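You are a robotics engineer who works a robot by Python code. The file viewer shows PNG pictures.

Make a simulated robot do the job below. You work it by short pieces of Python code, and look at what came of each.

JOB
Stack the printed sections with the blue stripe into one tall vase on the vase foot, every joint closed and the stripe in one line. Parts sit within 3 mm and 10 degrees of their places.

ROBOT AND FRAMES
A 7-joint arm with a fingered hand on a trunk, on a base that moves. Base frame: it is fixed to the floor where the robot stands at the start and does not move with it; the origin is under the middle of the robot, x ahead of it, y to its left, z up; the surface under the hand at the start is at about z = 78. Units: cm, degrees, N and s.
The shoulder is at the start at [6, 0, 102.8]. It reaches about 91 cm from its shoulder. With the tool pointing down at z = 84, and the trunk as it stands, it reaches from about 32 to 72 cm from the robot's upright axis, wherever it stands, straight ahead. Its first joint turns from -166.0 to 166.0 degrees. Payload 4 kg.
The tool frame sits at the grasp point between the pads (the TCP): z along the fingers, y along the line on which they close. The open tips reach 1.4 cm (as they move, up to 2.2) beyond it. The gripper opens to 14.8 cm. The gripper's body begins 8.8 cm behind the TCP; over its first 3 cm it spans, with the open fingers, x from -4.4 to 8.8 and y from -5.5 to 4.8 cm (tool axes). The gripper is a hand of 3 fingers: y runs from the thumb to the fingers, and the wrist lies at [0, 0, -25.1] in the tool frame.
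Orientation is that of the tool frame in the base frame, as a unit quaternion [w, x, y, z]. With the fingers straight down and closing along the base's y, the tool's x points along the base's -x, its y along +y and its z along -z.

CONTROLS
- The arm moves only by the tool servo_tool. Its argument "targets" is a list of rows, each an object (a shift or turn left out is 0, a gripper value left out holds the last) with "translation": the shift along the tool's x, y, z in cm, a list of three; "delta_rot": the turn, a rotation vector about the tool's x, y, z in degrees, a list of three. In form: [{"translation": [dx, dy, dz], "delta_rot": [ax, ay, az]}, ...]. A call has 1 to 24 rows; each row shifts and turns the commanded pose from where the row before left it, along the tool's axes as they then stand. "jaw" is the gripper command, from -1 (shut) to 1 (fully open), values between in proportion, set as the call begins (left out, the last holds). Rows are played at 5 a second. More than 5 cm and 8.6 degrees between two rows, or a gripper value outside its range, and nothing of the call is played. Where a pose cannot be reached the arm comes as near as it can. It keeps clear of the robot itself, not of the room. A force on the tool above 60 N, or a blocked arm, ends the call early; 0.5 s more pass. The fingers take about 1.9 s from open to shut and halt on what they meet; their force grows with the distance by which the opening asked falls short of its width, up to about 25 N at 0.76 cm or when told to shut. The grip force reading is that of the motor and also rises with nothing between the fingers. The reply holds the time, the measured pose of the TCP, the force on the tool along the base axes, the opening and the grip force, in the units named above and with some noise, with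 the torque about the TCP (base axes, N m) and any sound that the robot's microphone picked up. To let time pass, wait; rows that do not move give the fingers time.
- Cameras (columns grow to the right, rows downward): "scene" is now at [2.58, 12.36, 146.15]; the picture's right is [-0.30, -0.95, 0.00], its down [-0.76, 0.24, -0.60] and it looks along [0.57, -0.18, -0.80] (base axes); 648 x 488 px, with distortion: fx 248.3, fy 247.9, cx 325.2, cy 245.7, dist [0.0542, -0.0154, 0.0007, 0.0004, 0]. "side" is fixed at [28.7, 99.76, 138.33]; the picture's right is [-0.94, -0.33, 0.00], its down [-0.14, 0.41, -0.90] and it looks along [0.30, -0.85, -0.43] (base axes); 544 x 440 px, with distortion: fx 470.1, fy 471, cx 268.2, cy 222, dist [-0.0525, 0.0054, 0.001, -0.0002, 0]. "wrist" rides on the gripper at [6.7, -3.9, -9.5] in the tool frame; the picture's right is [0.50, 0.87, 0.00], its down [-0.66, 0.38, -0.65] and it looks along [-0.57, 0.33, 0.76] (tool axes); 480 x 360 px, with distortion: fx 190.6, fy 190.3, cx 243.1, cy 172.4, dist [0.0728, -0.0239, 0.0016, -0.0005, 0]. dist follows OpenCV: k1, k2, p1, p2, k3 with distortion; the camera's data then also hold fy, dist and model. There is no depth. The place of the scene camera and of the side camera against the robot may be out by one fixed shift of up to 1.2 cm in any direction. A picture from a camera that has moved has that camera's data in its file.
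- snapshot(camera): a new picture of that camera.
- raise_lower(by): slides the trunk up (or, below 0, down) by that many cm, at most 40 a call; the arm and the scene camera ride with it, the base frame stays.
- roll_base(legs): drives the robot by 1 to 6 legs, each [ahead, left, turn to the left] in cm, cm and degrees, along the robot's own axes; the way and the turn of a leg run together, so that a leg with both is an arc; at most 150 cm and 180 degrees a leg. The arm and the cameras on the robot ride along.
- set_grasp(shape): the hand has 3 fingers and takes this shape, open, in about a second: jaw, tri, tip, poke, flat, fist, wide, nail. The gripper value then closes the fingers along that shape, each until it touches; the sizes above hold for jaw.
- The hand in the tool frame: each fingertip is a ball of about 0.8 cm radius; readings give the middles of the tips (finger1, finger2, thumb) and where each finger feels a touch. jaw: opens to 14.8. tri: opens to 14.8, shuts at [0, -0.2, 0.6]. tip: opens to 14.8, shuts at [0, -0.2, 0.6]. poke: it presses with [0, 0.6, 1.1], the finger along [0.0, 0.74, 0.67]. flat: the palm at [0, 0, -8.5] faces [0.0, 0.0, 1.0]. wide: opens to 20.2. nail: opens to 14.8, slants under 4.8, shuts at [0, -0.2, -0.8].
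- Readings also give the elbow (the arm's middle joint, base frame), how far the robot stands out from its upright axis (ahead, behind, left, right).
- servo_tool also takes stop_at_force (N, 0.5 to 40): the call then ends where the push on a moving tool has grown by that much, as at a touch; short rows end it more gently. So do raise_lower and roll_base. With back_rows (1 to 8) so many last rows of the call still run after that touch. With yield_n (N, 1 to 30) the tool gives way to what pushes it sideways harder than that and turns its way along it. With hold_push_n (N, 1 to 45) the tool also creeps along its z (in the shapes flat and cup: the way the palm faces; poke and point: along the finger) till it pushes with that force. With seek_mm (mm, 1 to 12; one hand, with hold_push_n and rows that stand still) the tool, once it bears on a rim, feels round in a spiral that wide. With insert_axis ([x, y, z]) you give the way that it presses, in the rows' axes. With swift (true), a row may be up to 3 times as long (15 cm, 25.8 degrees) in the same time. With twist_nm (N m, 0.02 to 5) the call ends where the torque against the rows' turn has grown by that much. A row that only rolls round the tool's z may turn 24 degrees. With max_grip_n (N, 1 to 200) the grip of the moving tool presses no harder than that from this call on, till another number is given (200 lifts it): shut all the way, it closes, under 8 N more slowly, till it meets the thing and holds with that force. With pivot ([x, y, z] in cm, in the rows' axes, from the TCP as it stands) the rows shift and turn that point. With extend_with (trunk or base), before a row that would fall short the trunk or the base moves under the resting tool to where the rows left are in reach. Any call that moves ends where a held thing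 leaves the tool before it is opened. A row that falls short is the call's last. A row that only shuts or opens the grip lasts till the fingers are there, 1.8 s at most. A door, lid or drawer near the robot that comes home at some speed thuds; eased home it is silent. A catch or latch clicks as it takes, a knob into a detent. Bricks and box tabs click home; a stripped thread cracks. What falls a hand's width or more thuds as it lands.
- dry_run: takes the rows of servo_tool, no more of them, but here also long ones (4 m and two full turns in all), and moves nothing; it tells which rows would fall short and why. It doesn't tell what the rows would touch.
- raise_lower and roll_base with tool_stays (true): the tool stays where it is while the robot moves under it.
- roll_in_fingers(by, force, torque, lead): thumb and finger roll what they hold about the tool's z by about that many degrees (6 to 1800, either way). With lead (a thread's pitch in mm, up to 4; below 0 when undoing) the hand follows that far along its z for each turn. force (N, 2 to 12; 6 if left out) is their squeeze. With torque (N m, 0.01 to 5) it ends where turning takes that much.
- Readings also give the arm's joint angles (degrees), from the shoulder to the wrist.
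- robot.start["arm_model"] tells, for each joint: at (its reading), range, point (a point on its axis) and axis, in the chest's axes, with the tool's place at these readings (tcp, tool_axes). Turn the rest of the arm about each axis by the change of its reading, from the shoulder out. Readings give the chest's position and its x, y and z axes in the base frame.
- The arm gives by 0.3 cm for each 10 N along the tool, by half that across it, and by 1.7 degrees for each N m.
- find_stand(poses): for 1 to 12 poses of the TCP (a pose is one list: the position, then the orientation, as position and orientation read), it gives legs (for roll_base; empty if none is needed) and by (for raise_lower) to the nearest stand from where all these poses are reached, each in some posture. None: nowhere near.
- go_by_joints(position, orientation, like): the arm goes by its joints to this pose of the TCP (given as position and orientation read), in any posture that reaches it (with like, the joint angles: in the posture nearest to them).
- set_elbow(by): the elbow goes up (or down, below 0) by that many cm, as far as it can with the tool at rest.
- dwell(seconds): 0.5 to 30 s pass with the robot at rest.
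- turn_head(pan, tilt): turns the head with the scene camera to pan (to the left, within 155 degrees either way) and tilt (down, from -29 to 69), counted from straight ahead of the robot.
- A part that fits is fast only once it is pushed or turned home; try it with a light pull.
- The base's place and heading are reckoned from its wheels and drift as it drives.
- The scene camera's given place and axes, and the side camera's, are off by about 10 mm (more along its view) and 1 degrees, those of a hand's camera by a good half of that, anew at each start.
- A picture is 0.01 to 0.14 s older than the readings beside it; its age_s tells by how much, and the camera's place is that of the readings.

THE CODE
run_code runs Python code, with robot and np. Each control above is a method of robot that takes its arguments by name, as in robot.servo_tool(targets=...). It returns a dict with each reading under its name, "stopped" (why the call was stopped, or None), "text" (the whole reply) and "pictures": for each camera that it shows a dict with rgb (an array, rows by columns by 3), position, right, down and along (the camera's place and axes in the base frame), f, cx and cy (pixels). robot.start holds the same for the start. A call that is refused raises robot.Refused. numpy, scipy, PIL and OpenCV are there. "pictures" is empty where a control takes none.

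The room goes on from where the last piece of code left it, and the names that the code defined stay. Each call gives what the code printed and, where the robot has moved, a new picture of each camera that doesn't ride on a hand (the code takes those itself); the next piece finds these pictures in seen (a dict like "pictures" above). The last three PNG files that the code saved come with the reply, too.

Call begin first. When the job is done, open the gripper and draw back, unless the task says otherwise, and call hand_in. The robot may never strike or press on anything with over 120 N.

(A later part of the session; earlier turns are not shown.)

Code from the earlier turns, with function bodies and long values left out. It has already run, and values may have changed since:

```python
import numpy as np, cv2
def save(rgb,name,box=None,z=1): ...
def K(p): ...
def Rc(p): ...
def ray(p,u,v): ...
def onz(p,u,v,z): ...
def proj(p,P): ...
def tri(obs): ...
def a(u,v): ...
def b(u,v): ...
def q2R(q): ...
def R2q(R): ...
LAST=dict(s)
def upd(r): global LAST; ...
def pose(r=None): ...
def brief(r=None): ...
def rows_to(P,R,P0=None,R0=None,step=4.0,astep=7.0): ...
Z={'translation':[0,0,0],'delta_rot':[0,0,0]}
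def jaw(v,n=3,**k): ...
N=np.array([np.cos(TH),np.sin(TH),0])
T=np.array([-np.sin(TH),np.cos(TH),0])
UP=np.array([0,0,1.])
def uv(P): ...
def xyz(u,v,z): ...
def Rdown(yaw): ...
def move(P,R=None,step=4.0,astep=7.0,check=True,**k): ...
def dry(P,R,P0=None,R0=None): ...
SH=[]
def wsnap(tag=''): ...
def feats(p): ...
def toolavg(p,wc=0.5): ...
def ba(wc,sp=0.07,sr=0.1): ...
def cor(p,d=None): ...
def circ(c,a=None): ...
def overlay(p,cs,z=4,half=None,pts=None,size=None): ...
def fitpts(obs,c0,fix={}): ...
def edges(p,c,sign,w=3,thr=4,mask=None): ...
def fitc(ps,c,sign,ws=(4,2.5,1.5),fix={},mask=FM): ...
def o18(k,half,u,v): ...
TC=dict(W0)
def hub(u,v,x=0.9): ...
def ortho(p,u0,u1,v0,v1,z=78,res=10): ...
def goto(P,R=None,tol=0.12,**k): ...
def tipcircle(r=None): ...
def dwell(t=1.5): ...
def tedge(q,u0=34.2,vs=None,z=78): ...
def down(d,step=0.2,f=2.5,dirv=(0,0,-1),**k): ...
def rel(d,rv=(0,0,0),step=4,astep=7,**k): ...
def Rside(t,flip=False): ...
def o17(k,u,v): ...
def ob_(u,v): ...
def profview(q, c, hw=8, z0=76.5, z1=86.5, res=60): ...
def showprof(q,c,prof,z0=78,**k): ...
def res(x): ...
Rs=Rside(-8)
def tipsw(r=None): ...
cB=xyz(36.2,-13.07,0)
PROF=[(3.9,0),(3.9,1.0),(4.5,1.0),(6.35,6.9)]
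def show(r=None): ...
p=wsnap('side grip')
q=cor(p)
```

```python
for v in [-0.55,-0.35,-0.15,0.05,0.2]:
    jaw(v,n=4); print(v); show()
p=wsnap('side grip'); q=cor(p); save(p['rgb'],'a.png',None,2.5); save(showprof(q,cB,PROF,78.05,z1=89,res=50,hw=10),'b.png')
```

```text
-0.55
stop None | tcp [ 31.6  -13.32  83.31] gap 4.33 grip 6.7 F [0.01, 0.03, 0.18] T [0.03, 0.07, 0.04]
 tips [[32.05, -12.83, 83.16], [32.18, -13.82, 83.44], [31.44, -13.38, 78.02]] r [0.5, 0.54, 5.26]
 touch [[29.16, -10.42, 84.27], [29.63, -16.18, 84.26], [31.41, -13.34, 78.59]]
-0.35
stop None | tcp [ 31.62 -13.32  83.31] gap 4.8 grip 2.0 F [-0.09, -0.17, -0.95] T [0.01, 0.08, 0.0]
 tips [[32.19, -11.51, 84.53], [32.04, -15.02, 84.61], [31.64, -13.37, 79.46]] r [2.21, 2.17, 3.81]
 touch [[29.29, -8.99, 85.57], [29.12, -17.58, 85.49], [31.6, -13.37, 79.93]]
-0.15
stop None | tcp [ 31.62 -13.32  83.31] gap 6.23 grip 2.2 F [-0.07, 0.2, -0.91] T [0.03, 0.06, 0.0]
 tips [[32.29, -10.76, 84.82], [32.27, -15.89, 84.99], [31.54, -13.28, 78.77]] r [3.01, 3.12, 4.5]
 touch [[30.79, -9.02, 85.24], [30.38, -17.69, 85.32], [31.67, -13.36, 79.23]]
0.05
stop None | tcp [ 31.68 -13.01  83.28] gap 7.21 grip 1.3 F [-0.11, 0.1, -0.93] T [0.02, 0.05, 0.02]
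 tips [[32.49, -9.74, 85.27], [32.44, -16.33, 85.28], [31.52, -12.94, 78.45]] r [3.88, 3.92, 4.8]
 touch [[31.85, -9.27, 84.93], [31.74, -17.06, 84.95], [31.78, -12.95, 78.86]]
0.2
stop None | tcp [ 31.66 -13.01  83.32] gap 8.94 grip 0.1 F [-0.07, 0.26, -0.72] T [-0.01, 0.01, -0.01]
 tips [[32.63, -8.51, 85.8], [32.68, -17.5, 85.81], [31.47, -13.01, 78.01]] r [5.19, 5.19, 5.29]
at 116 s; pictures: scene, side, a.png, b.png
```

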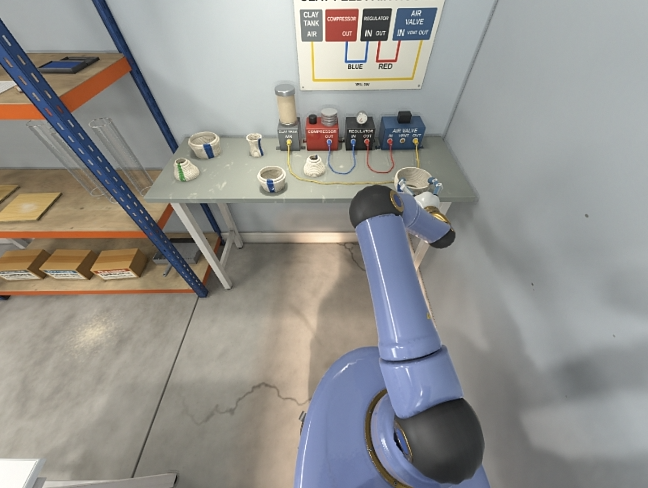

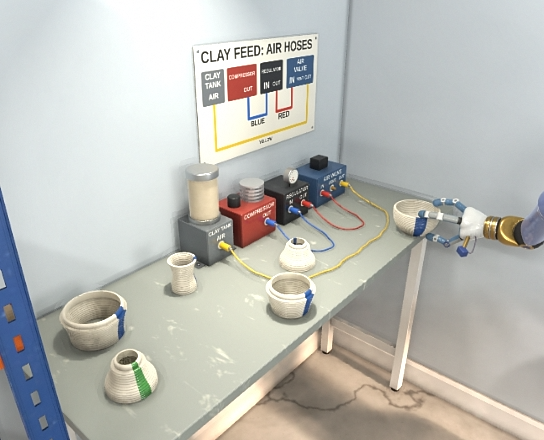

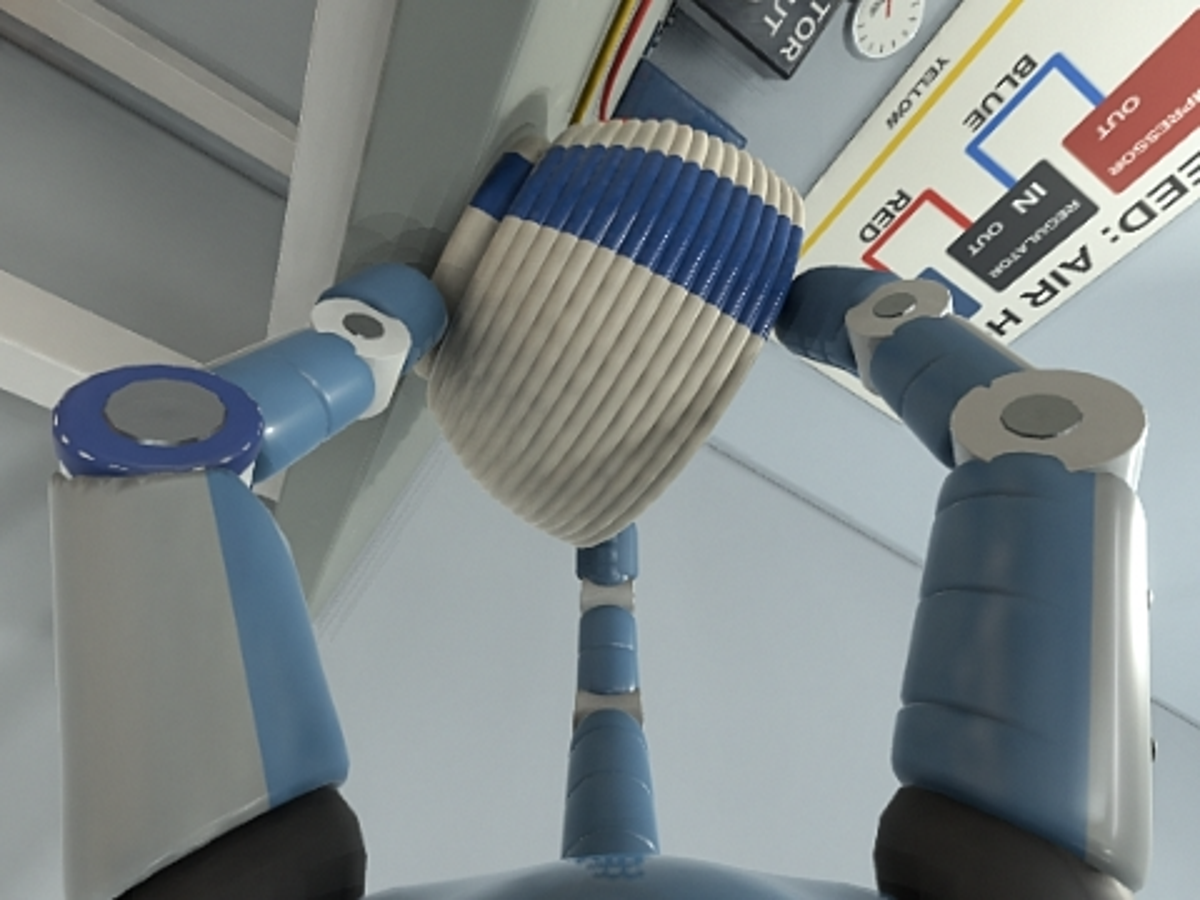

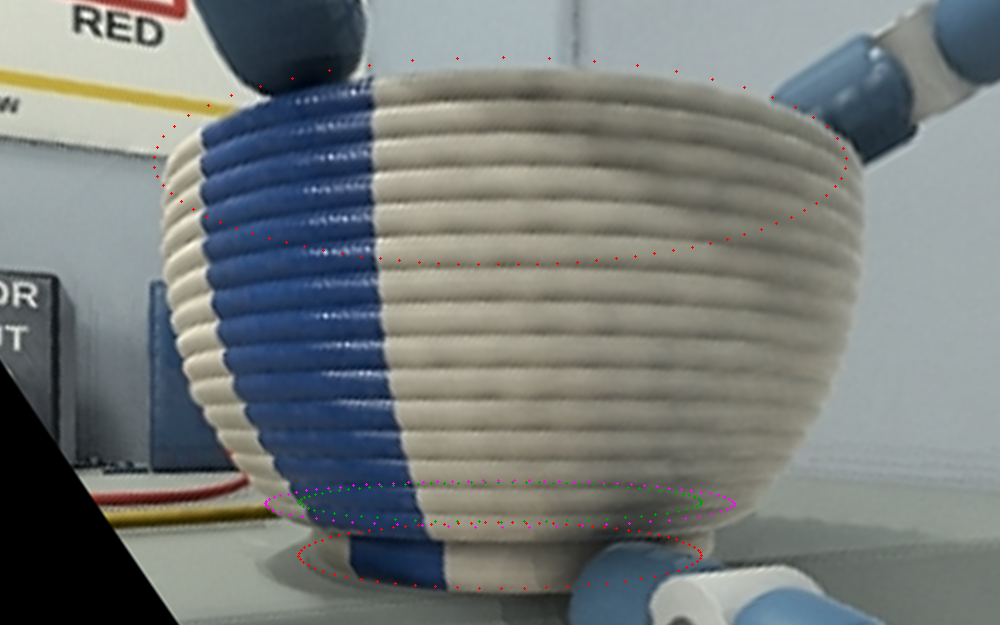

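```python
jaw(0.53); show()
rel(-2.0*N,step=0.5); n1_=len(SH); wsnap('b')
goto(xyz(28.5,-13.2,84.4),Rside(10),step=1,astep=4); show(); wsnap('b')
Q=[cor(p) for p in SH[n1_:]]
cB=xyz(36.3,-13.3,0)
PROF=[(3.9,0),(3.9,0.9),(4.55,0.9),(6.4,6.85)]
save(np.vstack([showprof(q,cB,PROF,78.05,z1=88.5,res=60,hw=10) for q in Q]),'a.png')
```

```text
stop None | tcp [ 31.66 -13.01  83.33] gap 11.1 grip 0.1 F [-0.08, -0.04, 0.05] T [-0.01, 0.01, 0.04]
 tips [[32.7, -7.39, 86.49], [32.71, -18.53, 86.38], [31.31, -13.08, 76.89]] r [6.5, 6.36, 6.43]
stop None | tcp [ 28.67 -12.86  84.26] gap 11.1 grip 0.0 F [-0.7, 0.1, -0.6] T [-0.03, 0.0, 0.0]
 tips [[28.67, -7.25, 87.61], [28.72, -18.39, 87.46], [30.33, -12.9, 78.02]] r [6.5, 6.36, 6.43]
at 121 s; pictures: scene, side, a.png
```

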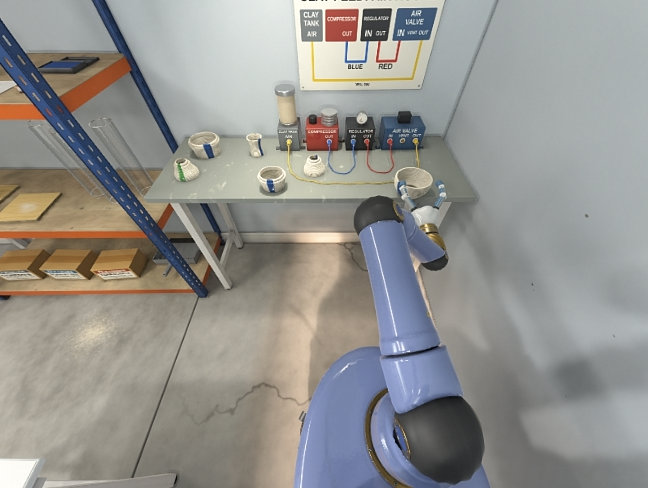

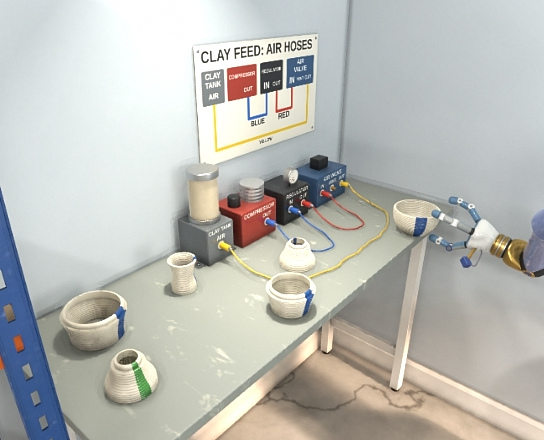

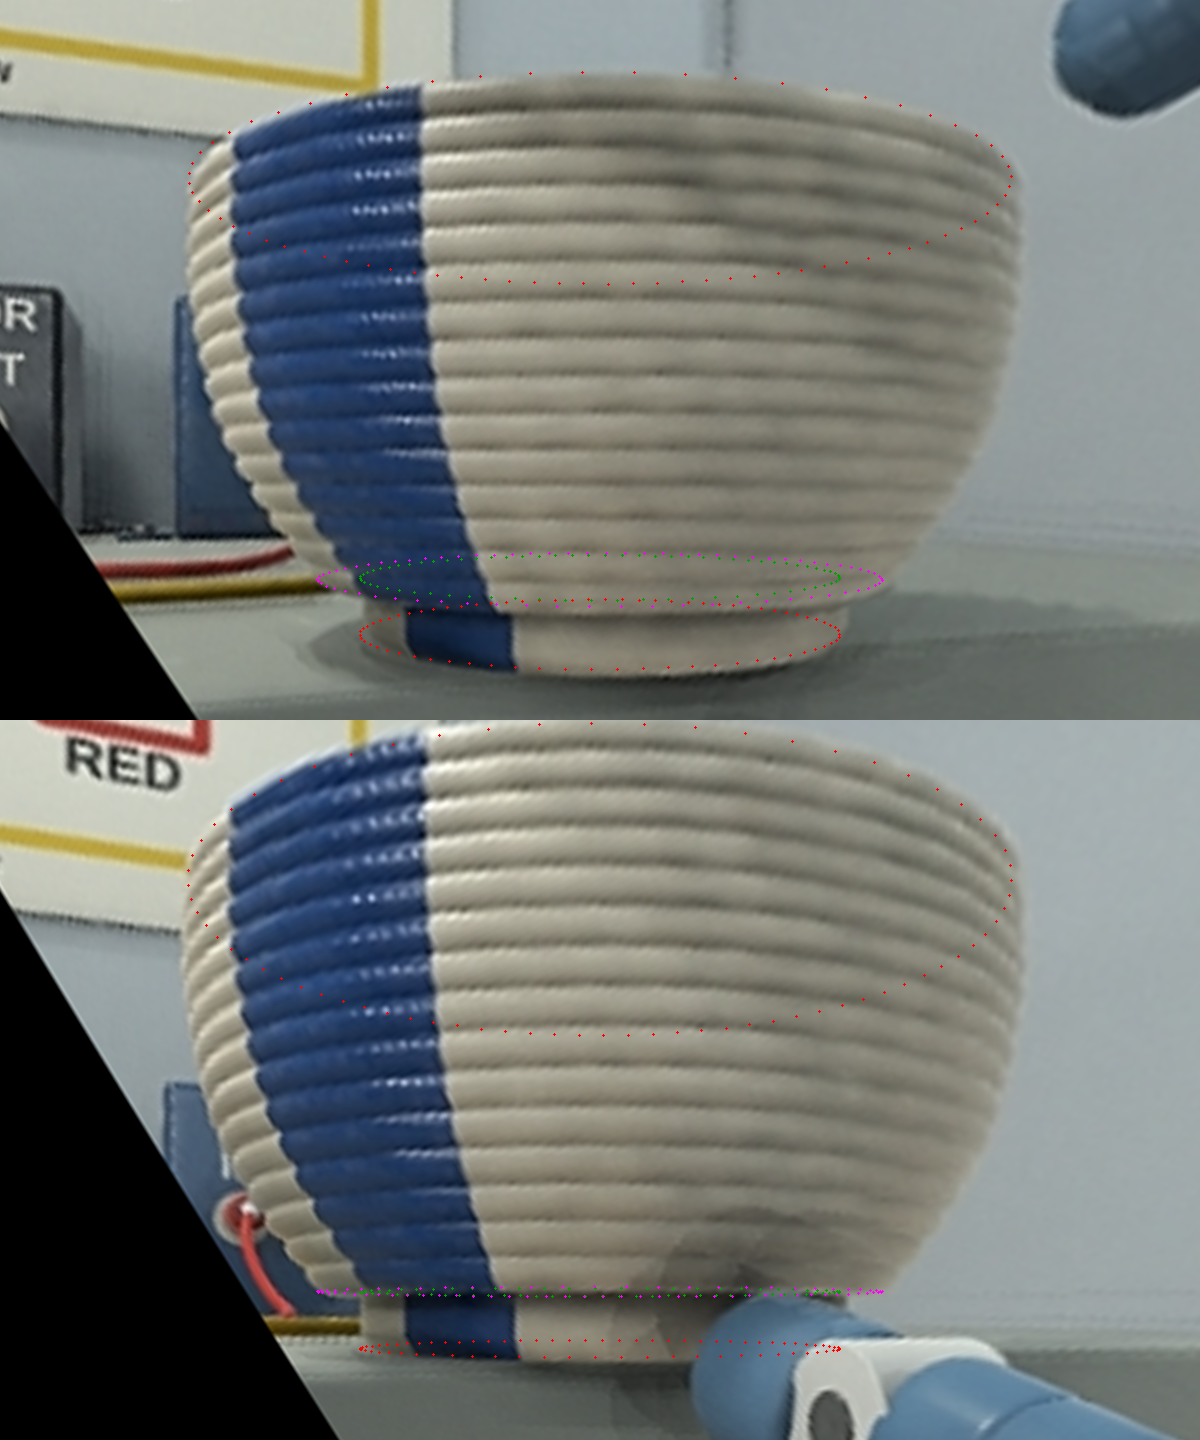

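```python
rel(-0.45*T); show()
rel(1.25*N,step=0.25,stop_at_force=3); dwell(1); show()
rel(0.2*UP); dwell(1); show()
p=wsnap('b'); q=cor(p); cB=xyz(36.25,-13.38,0); save(p['rgb'],'a.png',None,2); save(showprof(q,cB,PROF,78.05,z1=89,res=50,hw=10),'b.png')
```

```text
stop None | tcp [ 28.75 -13.47  84.28] gap 11.1 grip 0.2 F [0.0, -0.6, 0.5] T [0.02, 0.01, 0.0]
 tips [[28.75, -7.86, 87.63], [28.8, -19.0, 87.48], [30.41, -13.51, 78.04]] r [6.5, 6.36, 6.43]
F [-0.12, 0.06, 0.13] [0.8, -0.8, 0.5] [-0.02, 0.0, 0.02] [23.36, -23.22, 84.3]
stop None | tcp [ 30.04 -13.52  84.3 ] gap 11.33 grip 0.0 F [-0.12, 0.06, 0.13] T [-0.02, 0.0, 0.02]
 tips [[30.05, -7.91, 87.65], [30.11, -19.05, 87.5], [31.62, -13.49, 77.98]] r [6.5, 6.36, 6.5]
F [-0.46, 0.02, -0.52] [-1.4, 1.1, -1.7] [0.06, 0.09, 0.03] [23.32, -23.21, 84.33]
stop None | tcp [ 30.   -13.52  84.33] gap 11.35 grip 0.0 F [-0.46, 0.02, -0.52] T [0.06, 0.09, 0.03]
 tips [[30.01, -7.92, 87.68], [30.07, -19.06, 87.53], [31.73, -13.47, 77.99]] r [6.5, 6.36, 6.54]
 touch [None, None, [32.2, -13.51, 78.37]]
at 126 s; pictures: scene, side, a.png, b.png
```

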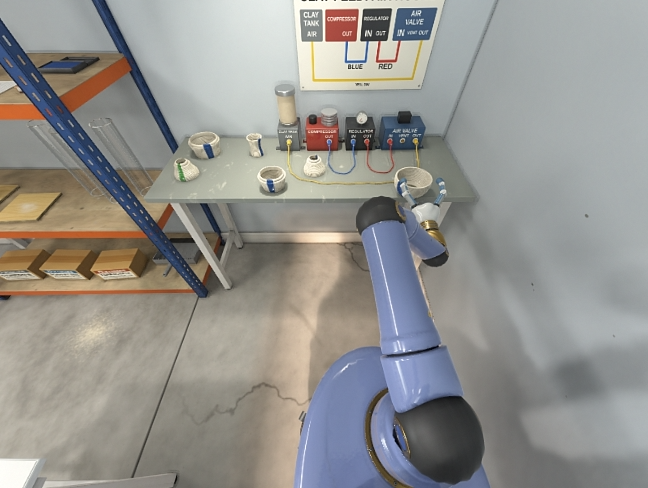

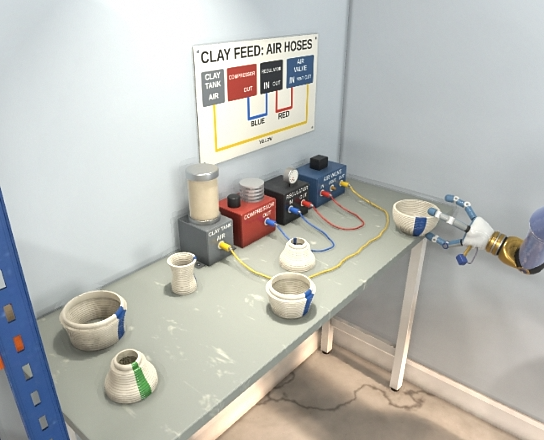

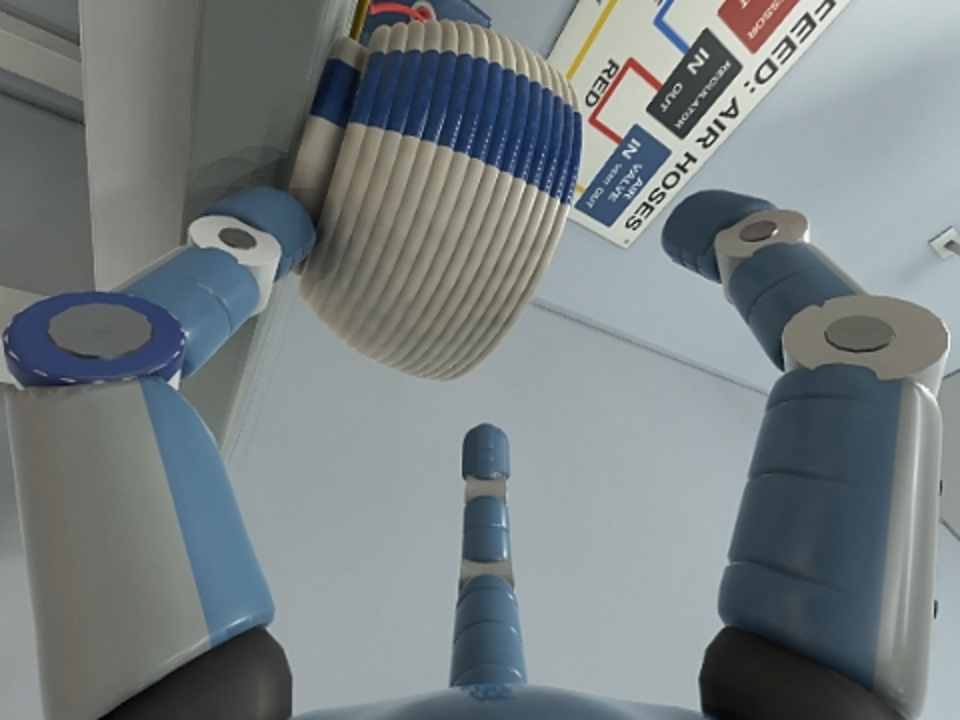

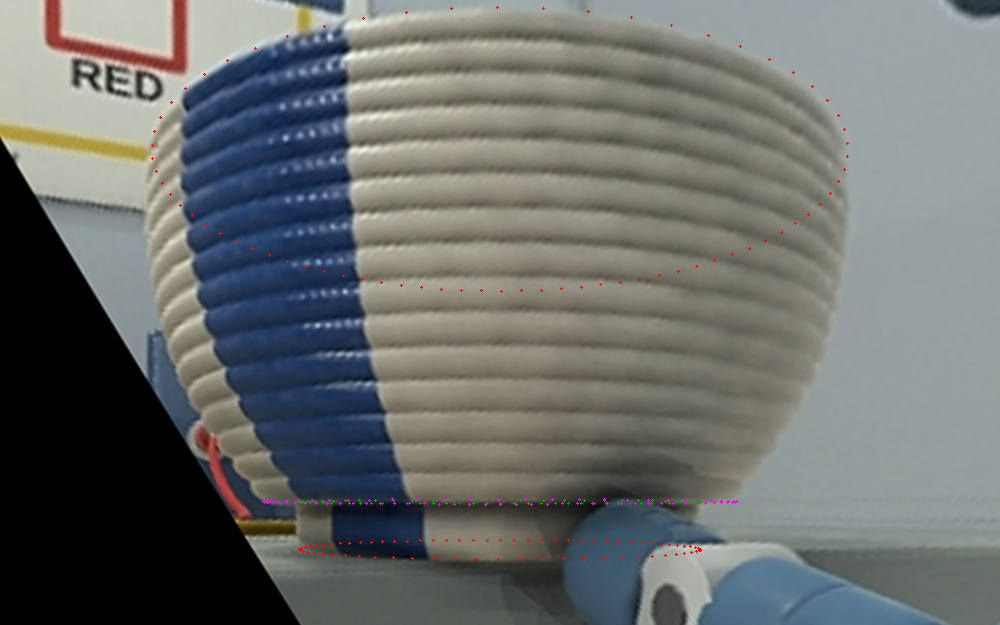

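```python
rel(0.15*UP); dwell(1); show()
jaw(-1,n=2,max_grip_n=7); show()
for i in range(3):
    r=upd(robot.servo_tool(targets=[Z]*3)); show()
    if r['grip_force']>5: break
p=wsnap('b'); q=cor(p); save(p['rgb'],'a.png',None,2); save(showprof(q,cB,PROF,78.05,z1=90,res=50,hw=10),'b.png')
```

```text
F [-0.13, 0.19, -1.13] [-0.6, -0.5, -1.1] [0.04, 0.03, -0.03] [23.34, -23.25, 84.51]
stop None | tcp [ 30.03 -13.55  84.51] gap 11.36 grip 0.0 F [-0.13, 0.19, -1.13] T [0.04, 0.03, -0.03]
 tips [[30.04, -7.95, 87.87], [30.09, -19.09, 87.7], [31.74, -13.54, 78.32]] r [6.5, 6.36, 6.39]
 touch [None, None, [32.01, -13.54, 78.75]]
stop None | tcp [ 29.98 -13.57  84.63] gap 5.12 grip 0.0 F [-0.28, -0.06, -0.45] T [0.02, 0.04, -0.01]
 tips [[30.52, -12.52, 85.41], [30.52, -14.51, 85.53], [31.59, -13.53, 78.22]] r [1.25, 1.23, 6.59]
 touch [[30.27, -12.51, 84.78], [30.41, -14.63, 84.82], [31.93, -13.56, 78.91]]
stop None | tcp [ 29.97 -13.52  84.51] gap 4.62 grip 5.0 F [-0.38, 0.11, 0.77] T [0.06, 0.14, -0.01]
 tips [[30.45, -12.85, 84.8], [30.47, -14.09, 84.73], [31.51, -13.54, 79.18]] r [0.7, 0.58, 5.51]
 touch [None, None, [31.86, -13.47, 79.48]]
stop None | tcp [ 29.97 -13.52  84.54] gap 4.62 grip 5.2 F [-0.02, 0.07, -0.17] T [0.02, 0.11, -0.03]
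 tips [[30.45, -12.85, 84.83], [30.47, -14.09, 84.76], [31.51, -13.54, 79.21]] r [0.7, 0.58, 5.51]
 touch [None, None, [31.9, -13.53, 79.61]]
at 133 s; pictures: scene, side, a.png, b.png
```

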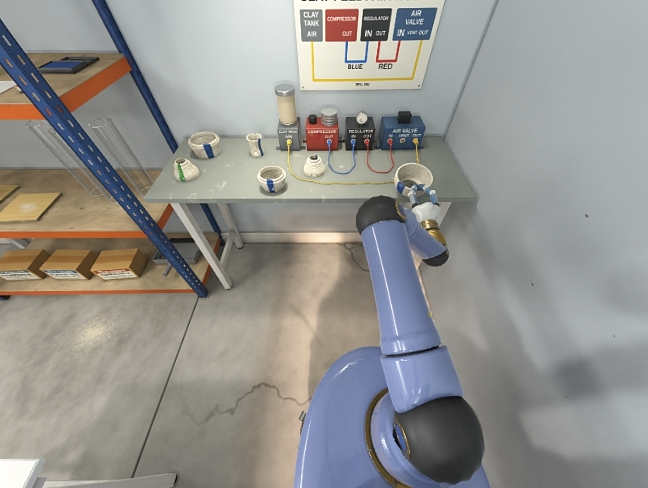

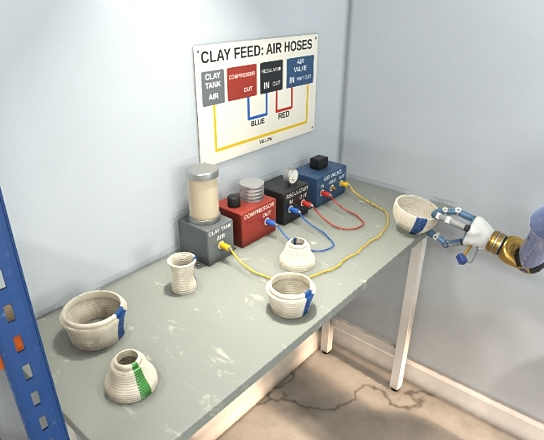

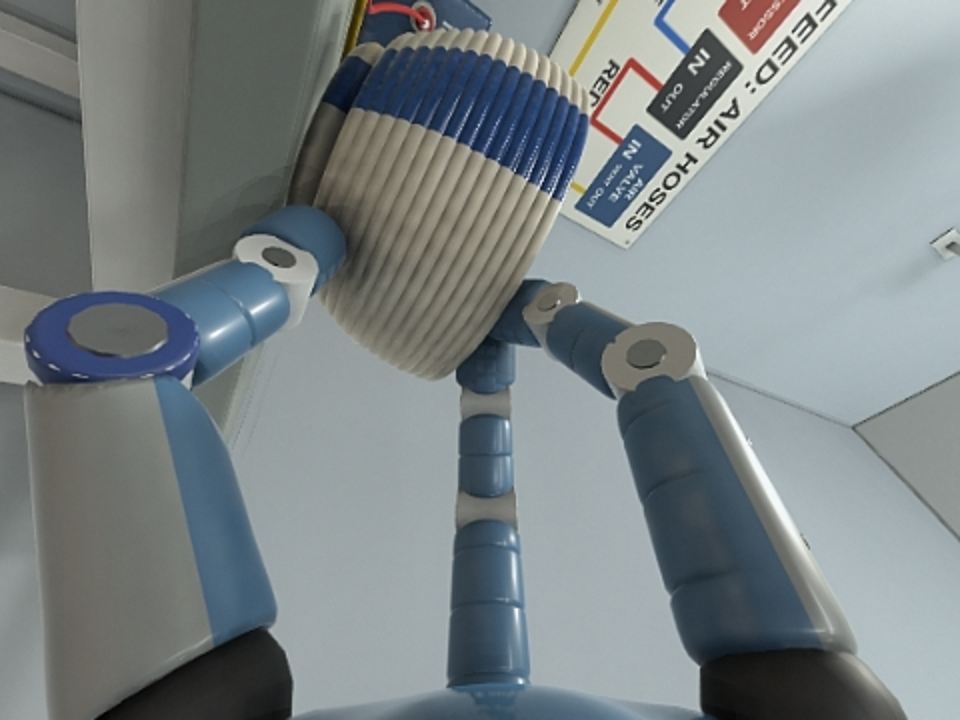

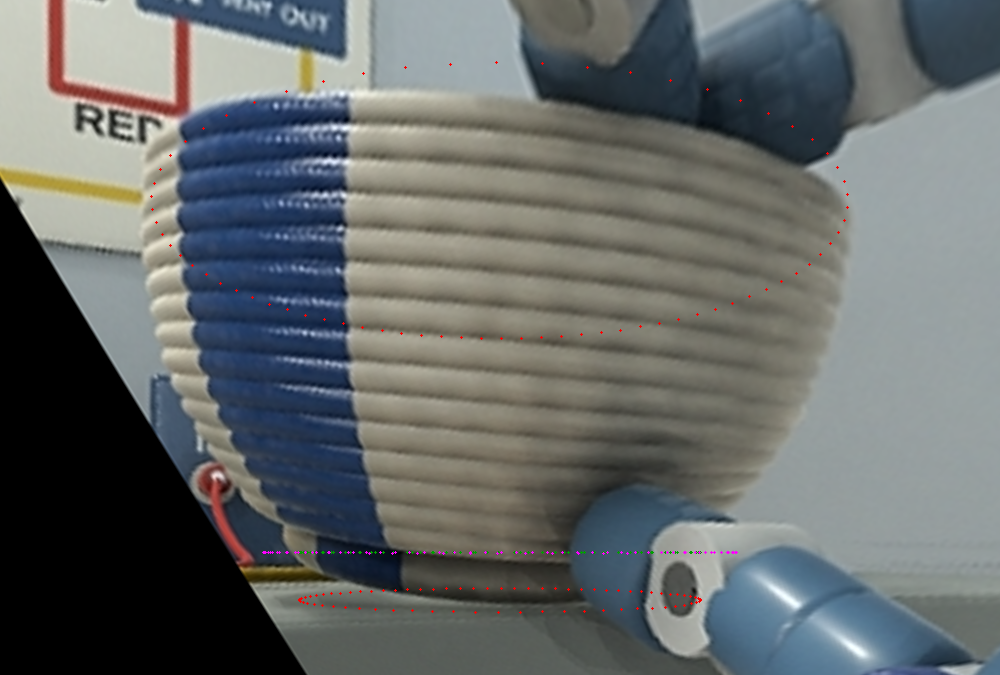

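```python
for v in [-0.3,-0.1,0.1,0.3,0.5]:
    jaw(v,n=3); print(v); show()
rel(-4*N,step=0.7); show()
p=wsnap('b'); q=cor(p); save(p['rgb'],'a.png',None,2); save(showprof(q,cB,PROF,78.05,z1=90,res=50,hw=10),'b.png')
```

```text
-0.3
stop None | tcp [ 29.98 -13.46  84.62] gap 5.25 grip 0.1 F [0.08, -0.06, -0.81] T [-0.01, 0.0, -0.01]
 tips [[30.36, -10.49, 86.44], [30.27, -16.45, 86.32], [31.12, -13.41, 81.36]] r [3.43, 3.41, 3.41]
-0.1
stop None | tcp [ 29.98 -13.46  84.61] gap 6.65 grip 0.1 F [-0.2, 0.1, 0.03] T [0.0, 0.03, 0.0]
 tips [[30.29, -9.79, 86.69], [30.09, -16.95, 86.68], [31.34, -13.46, 80.67]] r [4.18, 4.03, 4.11]
0.1
stop None | tcp [ 29.98 -13.46  84.61] gap 8.08 grip 0.1 F [-0.01, -0.05, 0.23] T [0.02, 0.01, 0.02]
 tips [[30.12, -9.3, 87.09], [30.12, -17.61, 87.21], [31.4, -13.46, 80.02]] r [4.81, 4.87, 4.77]
0.3
stop None | tcp [ 29.98 -13.46  84.62] gap 9.45 grip 0.0 F [0.1, -0.09, 0.18] T [-0.03, 0.0, -0.02]
 tips [[30.07, -8.63, 87.48], [30.11, -18.28, 87.47], [31.56, -13.49, 79.18]] r [5.58, 5.56, 5.63]
0.5
stop None | tcp [ 29.98 -13.46  84.62] gap 10.99 grip 0.1 F [0.05, 0.02, -0.03] T [0.03, -0.02, 0.03]
 tips [[30.07, -7.96, 87.84], [30.02, -18.94, 87.83], [31.63, -13.39, 78.55]] r [6.34, 6.32, 6.26]
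stop None | tcp [ 25.97 -13.73  84.68] gap 10.99 grip 0.0 F [-0.5, 0.5, 0.1] T [0.01, 0.01, 0.02]
 tips [[26.06, -8.24, 87.91], [26.02, -19.22, 87.88], [27.61, -13.65, 78.61]] r [6.34, 6.32, 6.26]
at 141 s; pictures: scene, side, a.png, b.png
```

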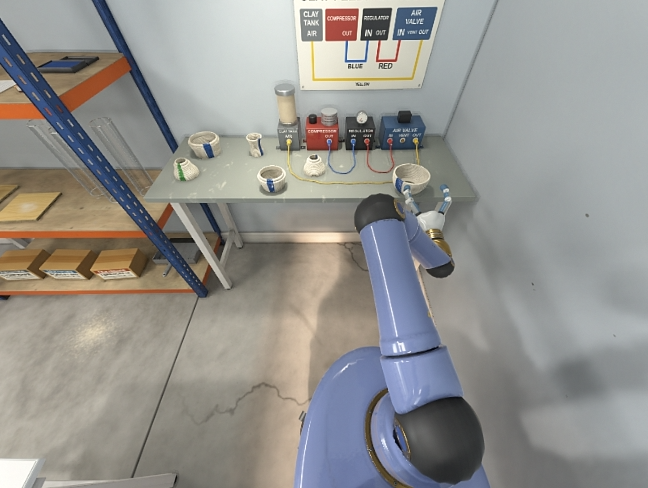

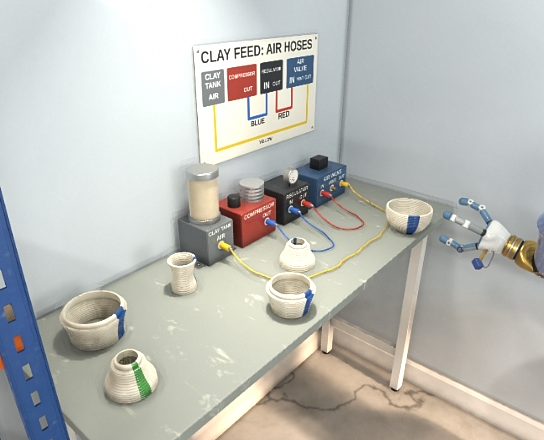

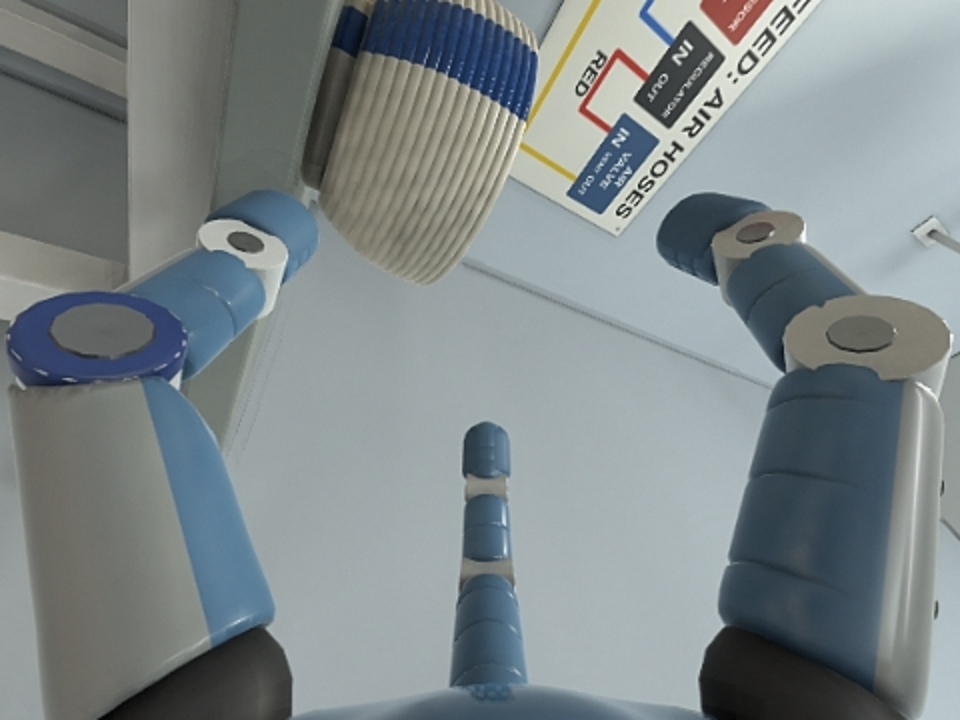

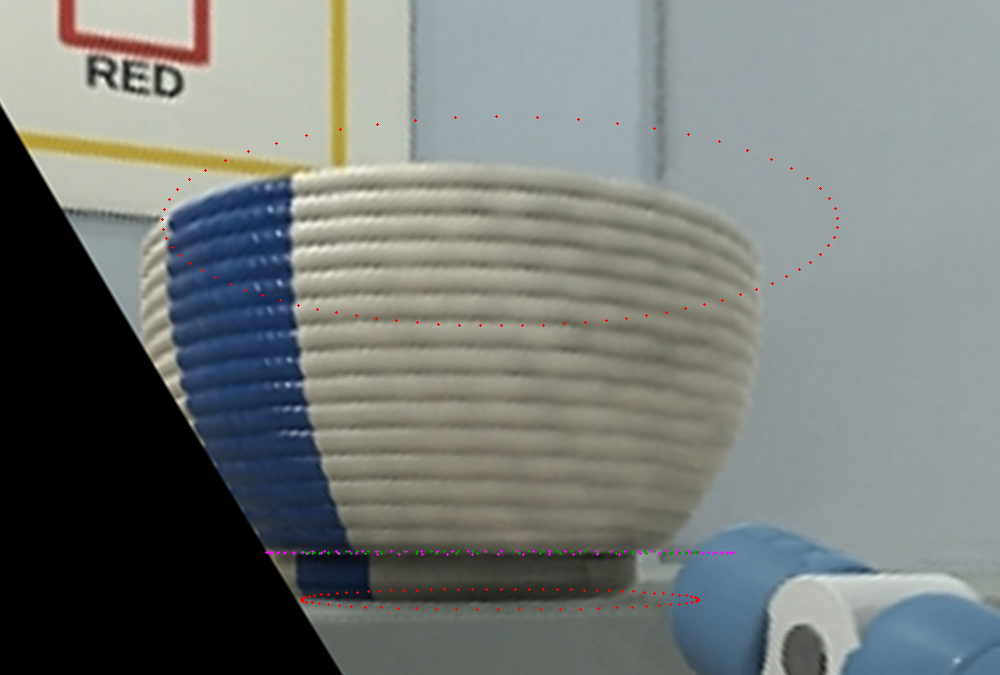

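```python
move(xyz(22,-12,95),Rside(-20),check=False)
FP=[]
for v in [-0.2,-0.4,-0.6,-0.8,-0.95]:
    jaw(v,n=2); p=robot.snapshot(camera='wrist')['pictures']['wrist']; FP.append((v,LAST['fingertips'],p['rgb']))
    print(v,LAST['fingertips'],LAST['finger_gap'])
# resample the thumb onto its own plane (tool y,z)
def fview(rgb,x=0.85,res=45):
    rr,zz=np.meshgrid(np.arange(-0.5,8,1/res),np.arange(-9,2,1/res))
    m=proj(TC,np.c_[np.full(rr.size,x),-rr.ravel(),zz.ravel()]).astype(np.float32)
    im=cv2.remap(rgb,m[:,0].reshape(rr.shape),m[:,1].reshape(rr.shape),cv2.INTER_CUBIC)
    for r_ in range(0,8):
        for z_ in range(-9,2): cv2.circle(im,(int((r_+.5)*res),int((z_+9)*res)),1,(255,0,0),-1)
    return im
save(np.vstack([np.hstack([fview(f[2],x) for f in FP]) for x in (0.85,0)]),'a.png')
```

```text
-0.2 [[3.2, 1.76, 0.5], [-3.19, 1.92, 0.54], [-0.07, -3.78, 0.68]] 5.99
-0.4 [[2.52, 1.5, 0.57], [-2.49, 1.55, 0.65], [-0.03, -3.0, 0.62]] 4.31
-0.6 [[2.02, 1.15, 0.61], [-2.0, 1.12, 0.63], [0.03, -2.33, 0.58]] 2.99
-0.8 [[1.35, 0.64, 0.63], [-1.15, 0.73, 0.52], [0.02, -1.5, 0.59]] 1.42
-0.95 [[0.67, 0.29, 0.41], [-0.63, 0.31, 0.35], [-0.04, -0.78, 0.44]] 0.66
at 150 s; pictures: scene, side, a.png
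```

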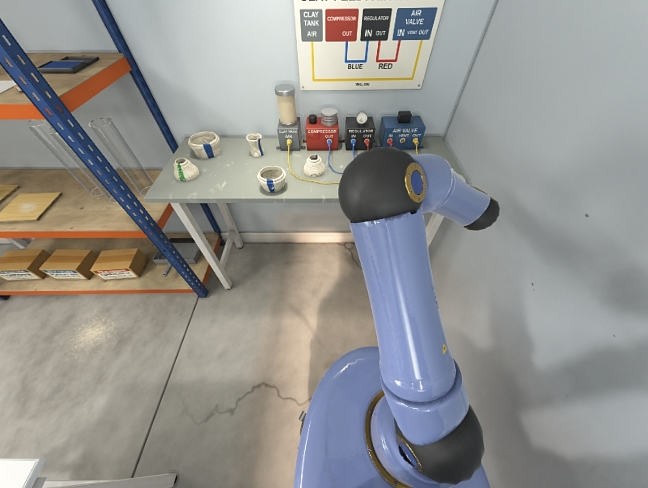

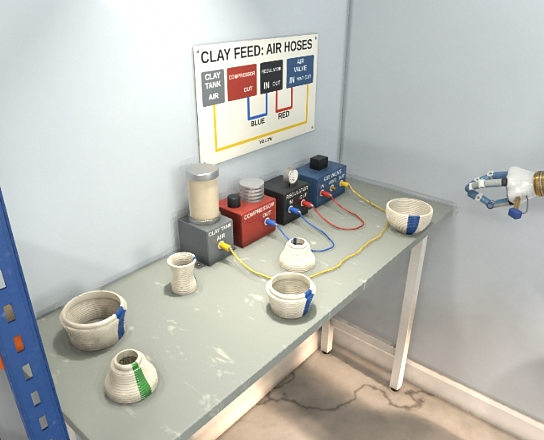

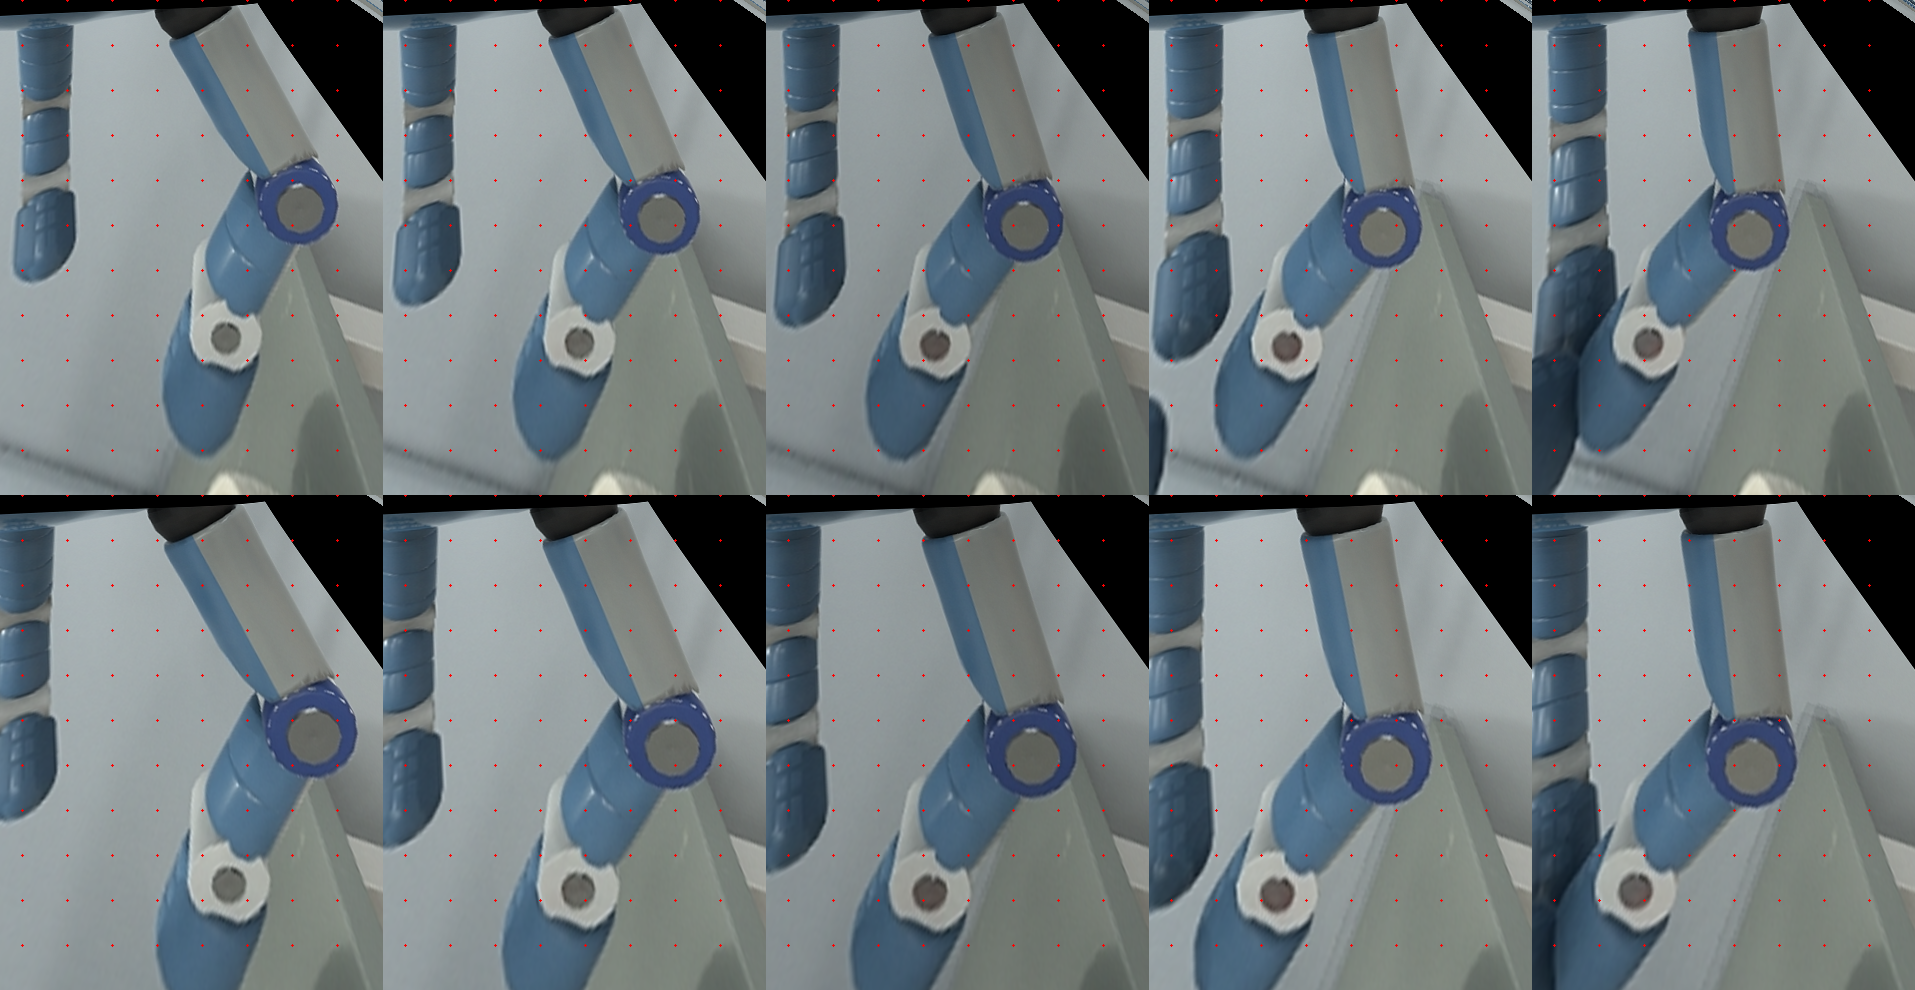

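```python
RT=np.array([0.55,0.75,1.45,2.3,2.97,3.72,4.41,6.9,8.2])
K1=np.array([(4.15,-3.86),(4.32,-3.87),(4.68,-3.93),(5.21,-4.05),(5.66,-4.22),(6.1,-4.47),(6.6,-4.7),(7.2,-5.0),(6.7,-4.76)])
K2=np.array([(1.9,-1.35),(2.08,-1.38),(2.54,-1.33),(3.23,-1.36),(3.86,-1.38),(4.52,-1.49),(5.1,-1.5),(7.1,-1.55),(7.87,-1.52)])
def fpts(r,az):
    e=np.array([np.cos(az),np.sin(az),0]); zz=np.array([0,0,1.])
    k=[(3.7,-8.7),(np.interp(r,RT,K1[:,0]),np.interp(r,RT,K1[:,1])),(np.interp(r,RT,K2[:,0]),np.interp(r,RT,K2[:,1])),(r,0.6)]
    rad=[.95,.9,.88,.8]; P=[];Rr=[]
    for i in range(3):
        for t in np.linspace(0,1,7): a=np.array(k[i])*(1-t)+np.array(k[i+1])*t; P.append(a[0]*e+a[1]*zz); Rr.append(rad[i]*(1-t)+rad[i+1]*t)
    return np.array(P),np.array(Rr)
def handpts(rt,rf):
    A=[fpts(rf,np.radians(30)),fpts(rf,np.radians(150)),fpts(rt,np.radians(-90))]
    a=np.radians(np.arange(0,360,30)); body=np.vstack([np.c_[4*np.cos(a),4*np.sin(a),np.full(12,z)] for z in (-9.5,-12,-15)]+[[[7.3,-4.2,-9.8],[0,0,-20],[0,0,-25]]])
    return np.vstack([x[0] for x in A]+[body]),np.r_[np.concatenate([x[1] for x in A]),np.ones(36),2.2,4.5,5],np.r_[np.repeat([0,1,2],21),np.full(39,3)]
tt=np.linspace(0,1,25); MID=np.c_[6.47-1.92*tt+.72*np.sin(np.pi*tt)-.3,6.6-5.45*tt]
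MID=np.vstack([MID,[[3.95,1.15],[3.66,1.0],[3.66,.6],[3.66,.28]]])
def dbowl(P):  # P in the bowl's frame (narrow end at h=0)
    q=np.c_[np.hypot(P[:,0],P[:,1]),P[:,2]]; return np.linalg.norm(q[:,None]-MID[None],axis=2).min(1)-.3
def dtable(P,ue):  # P in u,v,z
    a=ue-P[:,0]; b=np.maximum(P[:,2]-78,75-P[:,2]); d=np.hypot(np.maximum(a,0),np.maximum(b,0))+np.minimum(np.maximum(a,b),0)
    a=ue+2.5-P[:,0]; b=np.maximum(P[:,2]-78,67-P[:,2]); return np.minimum(d,np.hypot(np.maximum(a,0),np.maximum(b,0))+np.minimum(np.maximum(a,b),0))
def Ru(t,thumbdown=True):
    t=np.radians(t); z=np.array([np.cos(t),0,np.sin(t)]); y=np.array([-np.sin(t),0,np.cos(t)])*(1 if thumbdown else -1); return np.c_[np.cross(y,z),y,z]
def clear(tcp,t,rt,rf,flipped,de):
    H,Rr,id_=handpts(rt,rf); P=tcp+H@Ru(t,flipped).T   # bowl axis at u=0
    B=P-[0,0,78]
    if flipped: B=np.c_[B[:,:2],6.9-B[:,2]]
    db=dbowl(B)-Rr; dt=dtable(P,-de)-Rr
    return np.array([db[id_==0].min(),db[id_==2].min(),db[id_==3].min(),dt.min()])
# pinch pose, bowl upright
from scipy.optimize import brentq
for t in (-60,-55):
  for hh in (2.4,2.7,3.0):
    d=brentq(lambda d: clear(np.array([-d,0,78+hh]),t,1.55,.65,False,5)[0]+.08,5.6,7.5)
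    print(t,hh,round(d,2),clear(np.array([-d,0,78+hh]),t,1.55,.65,False,5).round(2),'open',clear(np.array([-d,0,78+hh]),t,2.6,2.6,False,5).round(2),'flipped',clear(np.array([-d,0,84.9-hh]),-t,1.55,.65,True,2.8).round(2),clear(np.array([-d,0,84.9-hh]),-t,2.3,2.3,True,2.8).round(2))
for r_ in (2.3,2.65,3.0):
    print('r',r_)
    for z in np.arange(82.2,74,-1):
        ds=np.arange(5,11,.1); c=np.array([clear(np.array([-d,0,z]),55,r_,r_,True,2.8) for d in ds]); k=c.min(1).argmax(); print('  ',round(z,1),round(ds[k],1),c[k].round(2))
```

```text
-60 2.4 5.93 [-0.08 -0.22  4.72  1.14] open [1.18 0.82 4.72 1.34] flipped [-0.08 -0.22  4.72  0.09] [ 0.97  0.52  4.72 -0.26]
-60 2.7 6.12 [-0.08 -0.22  5.07  1.5 ] open [1.17 0.83 5.07 1.68] flipped [-0.08 -0.22  5.07  0.29] [ 0.96  0.53  5.07 -0.06]
-60 3.0 6.3 [-0.08 -0.21  5.41  1.85] open [1.17 0.83 5.41 2.01] flipped [-0.08 -0.21  5.41  0.47] [0.96 0.53 5.41 0.12]
-55 2.4 5.99 [-0.08 -0.22  4.87  1.15] open [1.18 0.83 4.87 1.27] flipped [-0.08 -0.22  4.87  0.67] [0.97 0.53 4.87 0.35]
-55 2.7 6.19 [-0.08 -0.21  5.22  1.51] open [1.17 0.83 5.22 1.6 ] flipped [-0.08 -0.21  5.22  0.86] [0.97 0.53 5.22 0.54]
-55 3.0 6.36 [-0.08 -0.22  5.57  1.85] open [1.17 0.71 5.57 1.93] flipped [-0.08 -0.22  5.57  1.04] [0.96 0.5  5.57 0.72]
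r 2.3
   82.2 10.9 [5.09 1.56 7.96 5.26]
   81.2 10.9 [4.77 1.43 8.66 5.26]
   80.2 10.9 [4.54 1.36 9.4  5.2 ]
   79.2 10.9 [ 4.41  1.39 10.18  5.08]
   78.2 10.9 [ 4.36  1.57 11.    5.07]
   77.2 10.9 [ 4.39  2.06 11.84  5.07]
   76.2 10.9 [ 4.48  2.75 12.7   5.07]
   75.2 10.9 [ 4.73  3.56 13.57  5.11]
   74.2 10.9 [ 5.14  4.43 14.46  5.29]
r 2.65
   82.2 10.9 [5.31 1.26 7.96 5.1 ]
   81.2 10.9 [4.99 1.12 8.66 5.04]
   80.2 10.9 [4.76 1.08 9.4  4.89]
   79.2 10.9 [ 4.61  1.12 10.18  4.79]
   78.2 10.9 [ 4.56  1.39 11.    4.79]
   77.2 10.9 [ 4.58  1.97 11.84  4.79]
   76.2 10.9 [ 4.66  2.73 12.7   4.79]
   75.2 10.9 [ 4.89  3.59 13.57  4.85]
   74.2 10.9 [ 5.27  4.49 14.46  5.08]
r 3.0
   82.2 10.9 [5.54 0.96 7.96 4.86]
   81.2 10.9 [5.21 0.82 8.66 4.74]
   80.2 10.9 [4.97 0.79 9.4  4.59]
   79.2 10.9 [ 4.82  0.86 10.18  4.5 ]
   78.2 10.9 [ 4.76  1.24 11.    4.5 ]
   77.2 10.9 [ 4.77  1.92 11.84  4.5 ]
   76.2 10.9 [ 4.84  2.75 12.7   4.5 ]
   75.2 10.9 [ 5.05  3.64 13.57  4.6 ]
   74.2 10.9 [ 5.41  4.57 14.46  4.87]
at 150 s; pictures: none, as the robot has not moved
```

```python
for r_ in (2.3,2.65,3.0):
    print('r',r_)
    d0=6.2
    for z in np.arange(82.2,74.9,-1):
        ds=np.arange(d0-.6,d0+.9,.05); c=np.array([clear(np.array([-d,0,z]),55,r_,r_,True,2.8) for d in ds]); k=c.min(1).argmax(); d0=ds[k]; print('  ',round(z,1),round(ds[k],2),c[k].round(2))
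print(LAST['text'])
```

```text
r 2.3
   82.2 6.2 [0.98 0.51 5.23 0.56]
   81.2 6.3 [0.57 0.56 6.18 0.66]
   80.2 6.6 [0.47 0.44 7.21 0.94]
   79.2 6.8 [0.43 0.45 8.15 1.01]
   78.2 7.0 [0.55 0.58 9.11 1.17]
   77.2 7.5 [ 1.06  1.03 10.22  1.67]
   76.2 8.15 [ 1.86  1.84 11.39  2.32]
   75.2 9.0 [ 3.02  2.87 12.67  3.22]
r 2.65
   82.2 6.45 [1.42 0.65 5.34 0.65]
   81.2 6.45 [0.95 0.69 6.24 0.64]
   80.2 6.65 [0.75 0.71 7.23 0.69]
   79.2 6.85 [0.71 0.72 8.18 0.74]
   78.2 7.1 [0.86 0.85 9.16 0.99]
   77.2 7.55 [ 1.32  1.31 10.24  1.44]
   76.2 8.2 [ 2.08  2.07 11.42  2.09]
   75.2 9.05 [ 3.2   3.04 12.69  3.03]
r 3.0
   82.2 6.7 [1.88 0.65 5.44 0.68]
   81.2 6.8 [1.5  0.64 6.39 0.69]
   80.2 6.95 [1.27 0.72 7.35 0.68]
   79.2 7.15 [1.23 0.75 8.33 0.75]
   78.2 7.4 [1.38 0.96 9.31 1.  ]
   77.2 7.9 [ 1.87  1.46 10.41  1.5 ]
   76.2 8.65 [ 2.69  2.24 11.64  2.25]
   75.2 9.5 [ 3.76  3.26 12.92  3.23]
time_s: 149.7
position: [16.44, -18.79, 94.95]
orientation: [0.472, 0.671, 0.466, 0.331]
ft_force: [-0.6, 0.5, -0.4]
mean force: [-0.07, 0.17, 0.05]
torque: [0.02, -0.01, 0.0]
finger_gap: 0.66
grip_force: 7.3
shape: jaw
fingertips: [[0.67, 0.29, 0.41], [-0.63, 0.31, 0.35], [-0.04, -0.78, 0.44]]
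joint angles: [-32.7, 38.8, -70.9, 121.4, -46.5, -59.4, 59.7]
elbow: [-10.37, 16.74, 120.43]
joints allow a turn about the tool's z of: [130.0, -300.0]
trunk travel left (down, up): [-38.3, 20.7]
robot x, y, heading: [-38.48, 18.31, -21.3]
stands out: [65.9, 33.4, 32.9, 28.1]
chest position: [-38.18, 17.86, 94.79]
chest axes: [[0.9337, -0.3579, -0.0001], [0.3579, 0.9337, -0.0001], [0.0001, 0.0, 1.0]]
head pan, tilt: [0.0, 50.0]
at 150 s; pictures: none, as the robot has not moved
```

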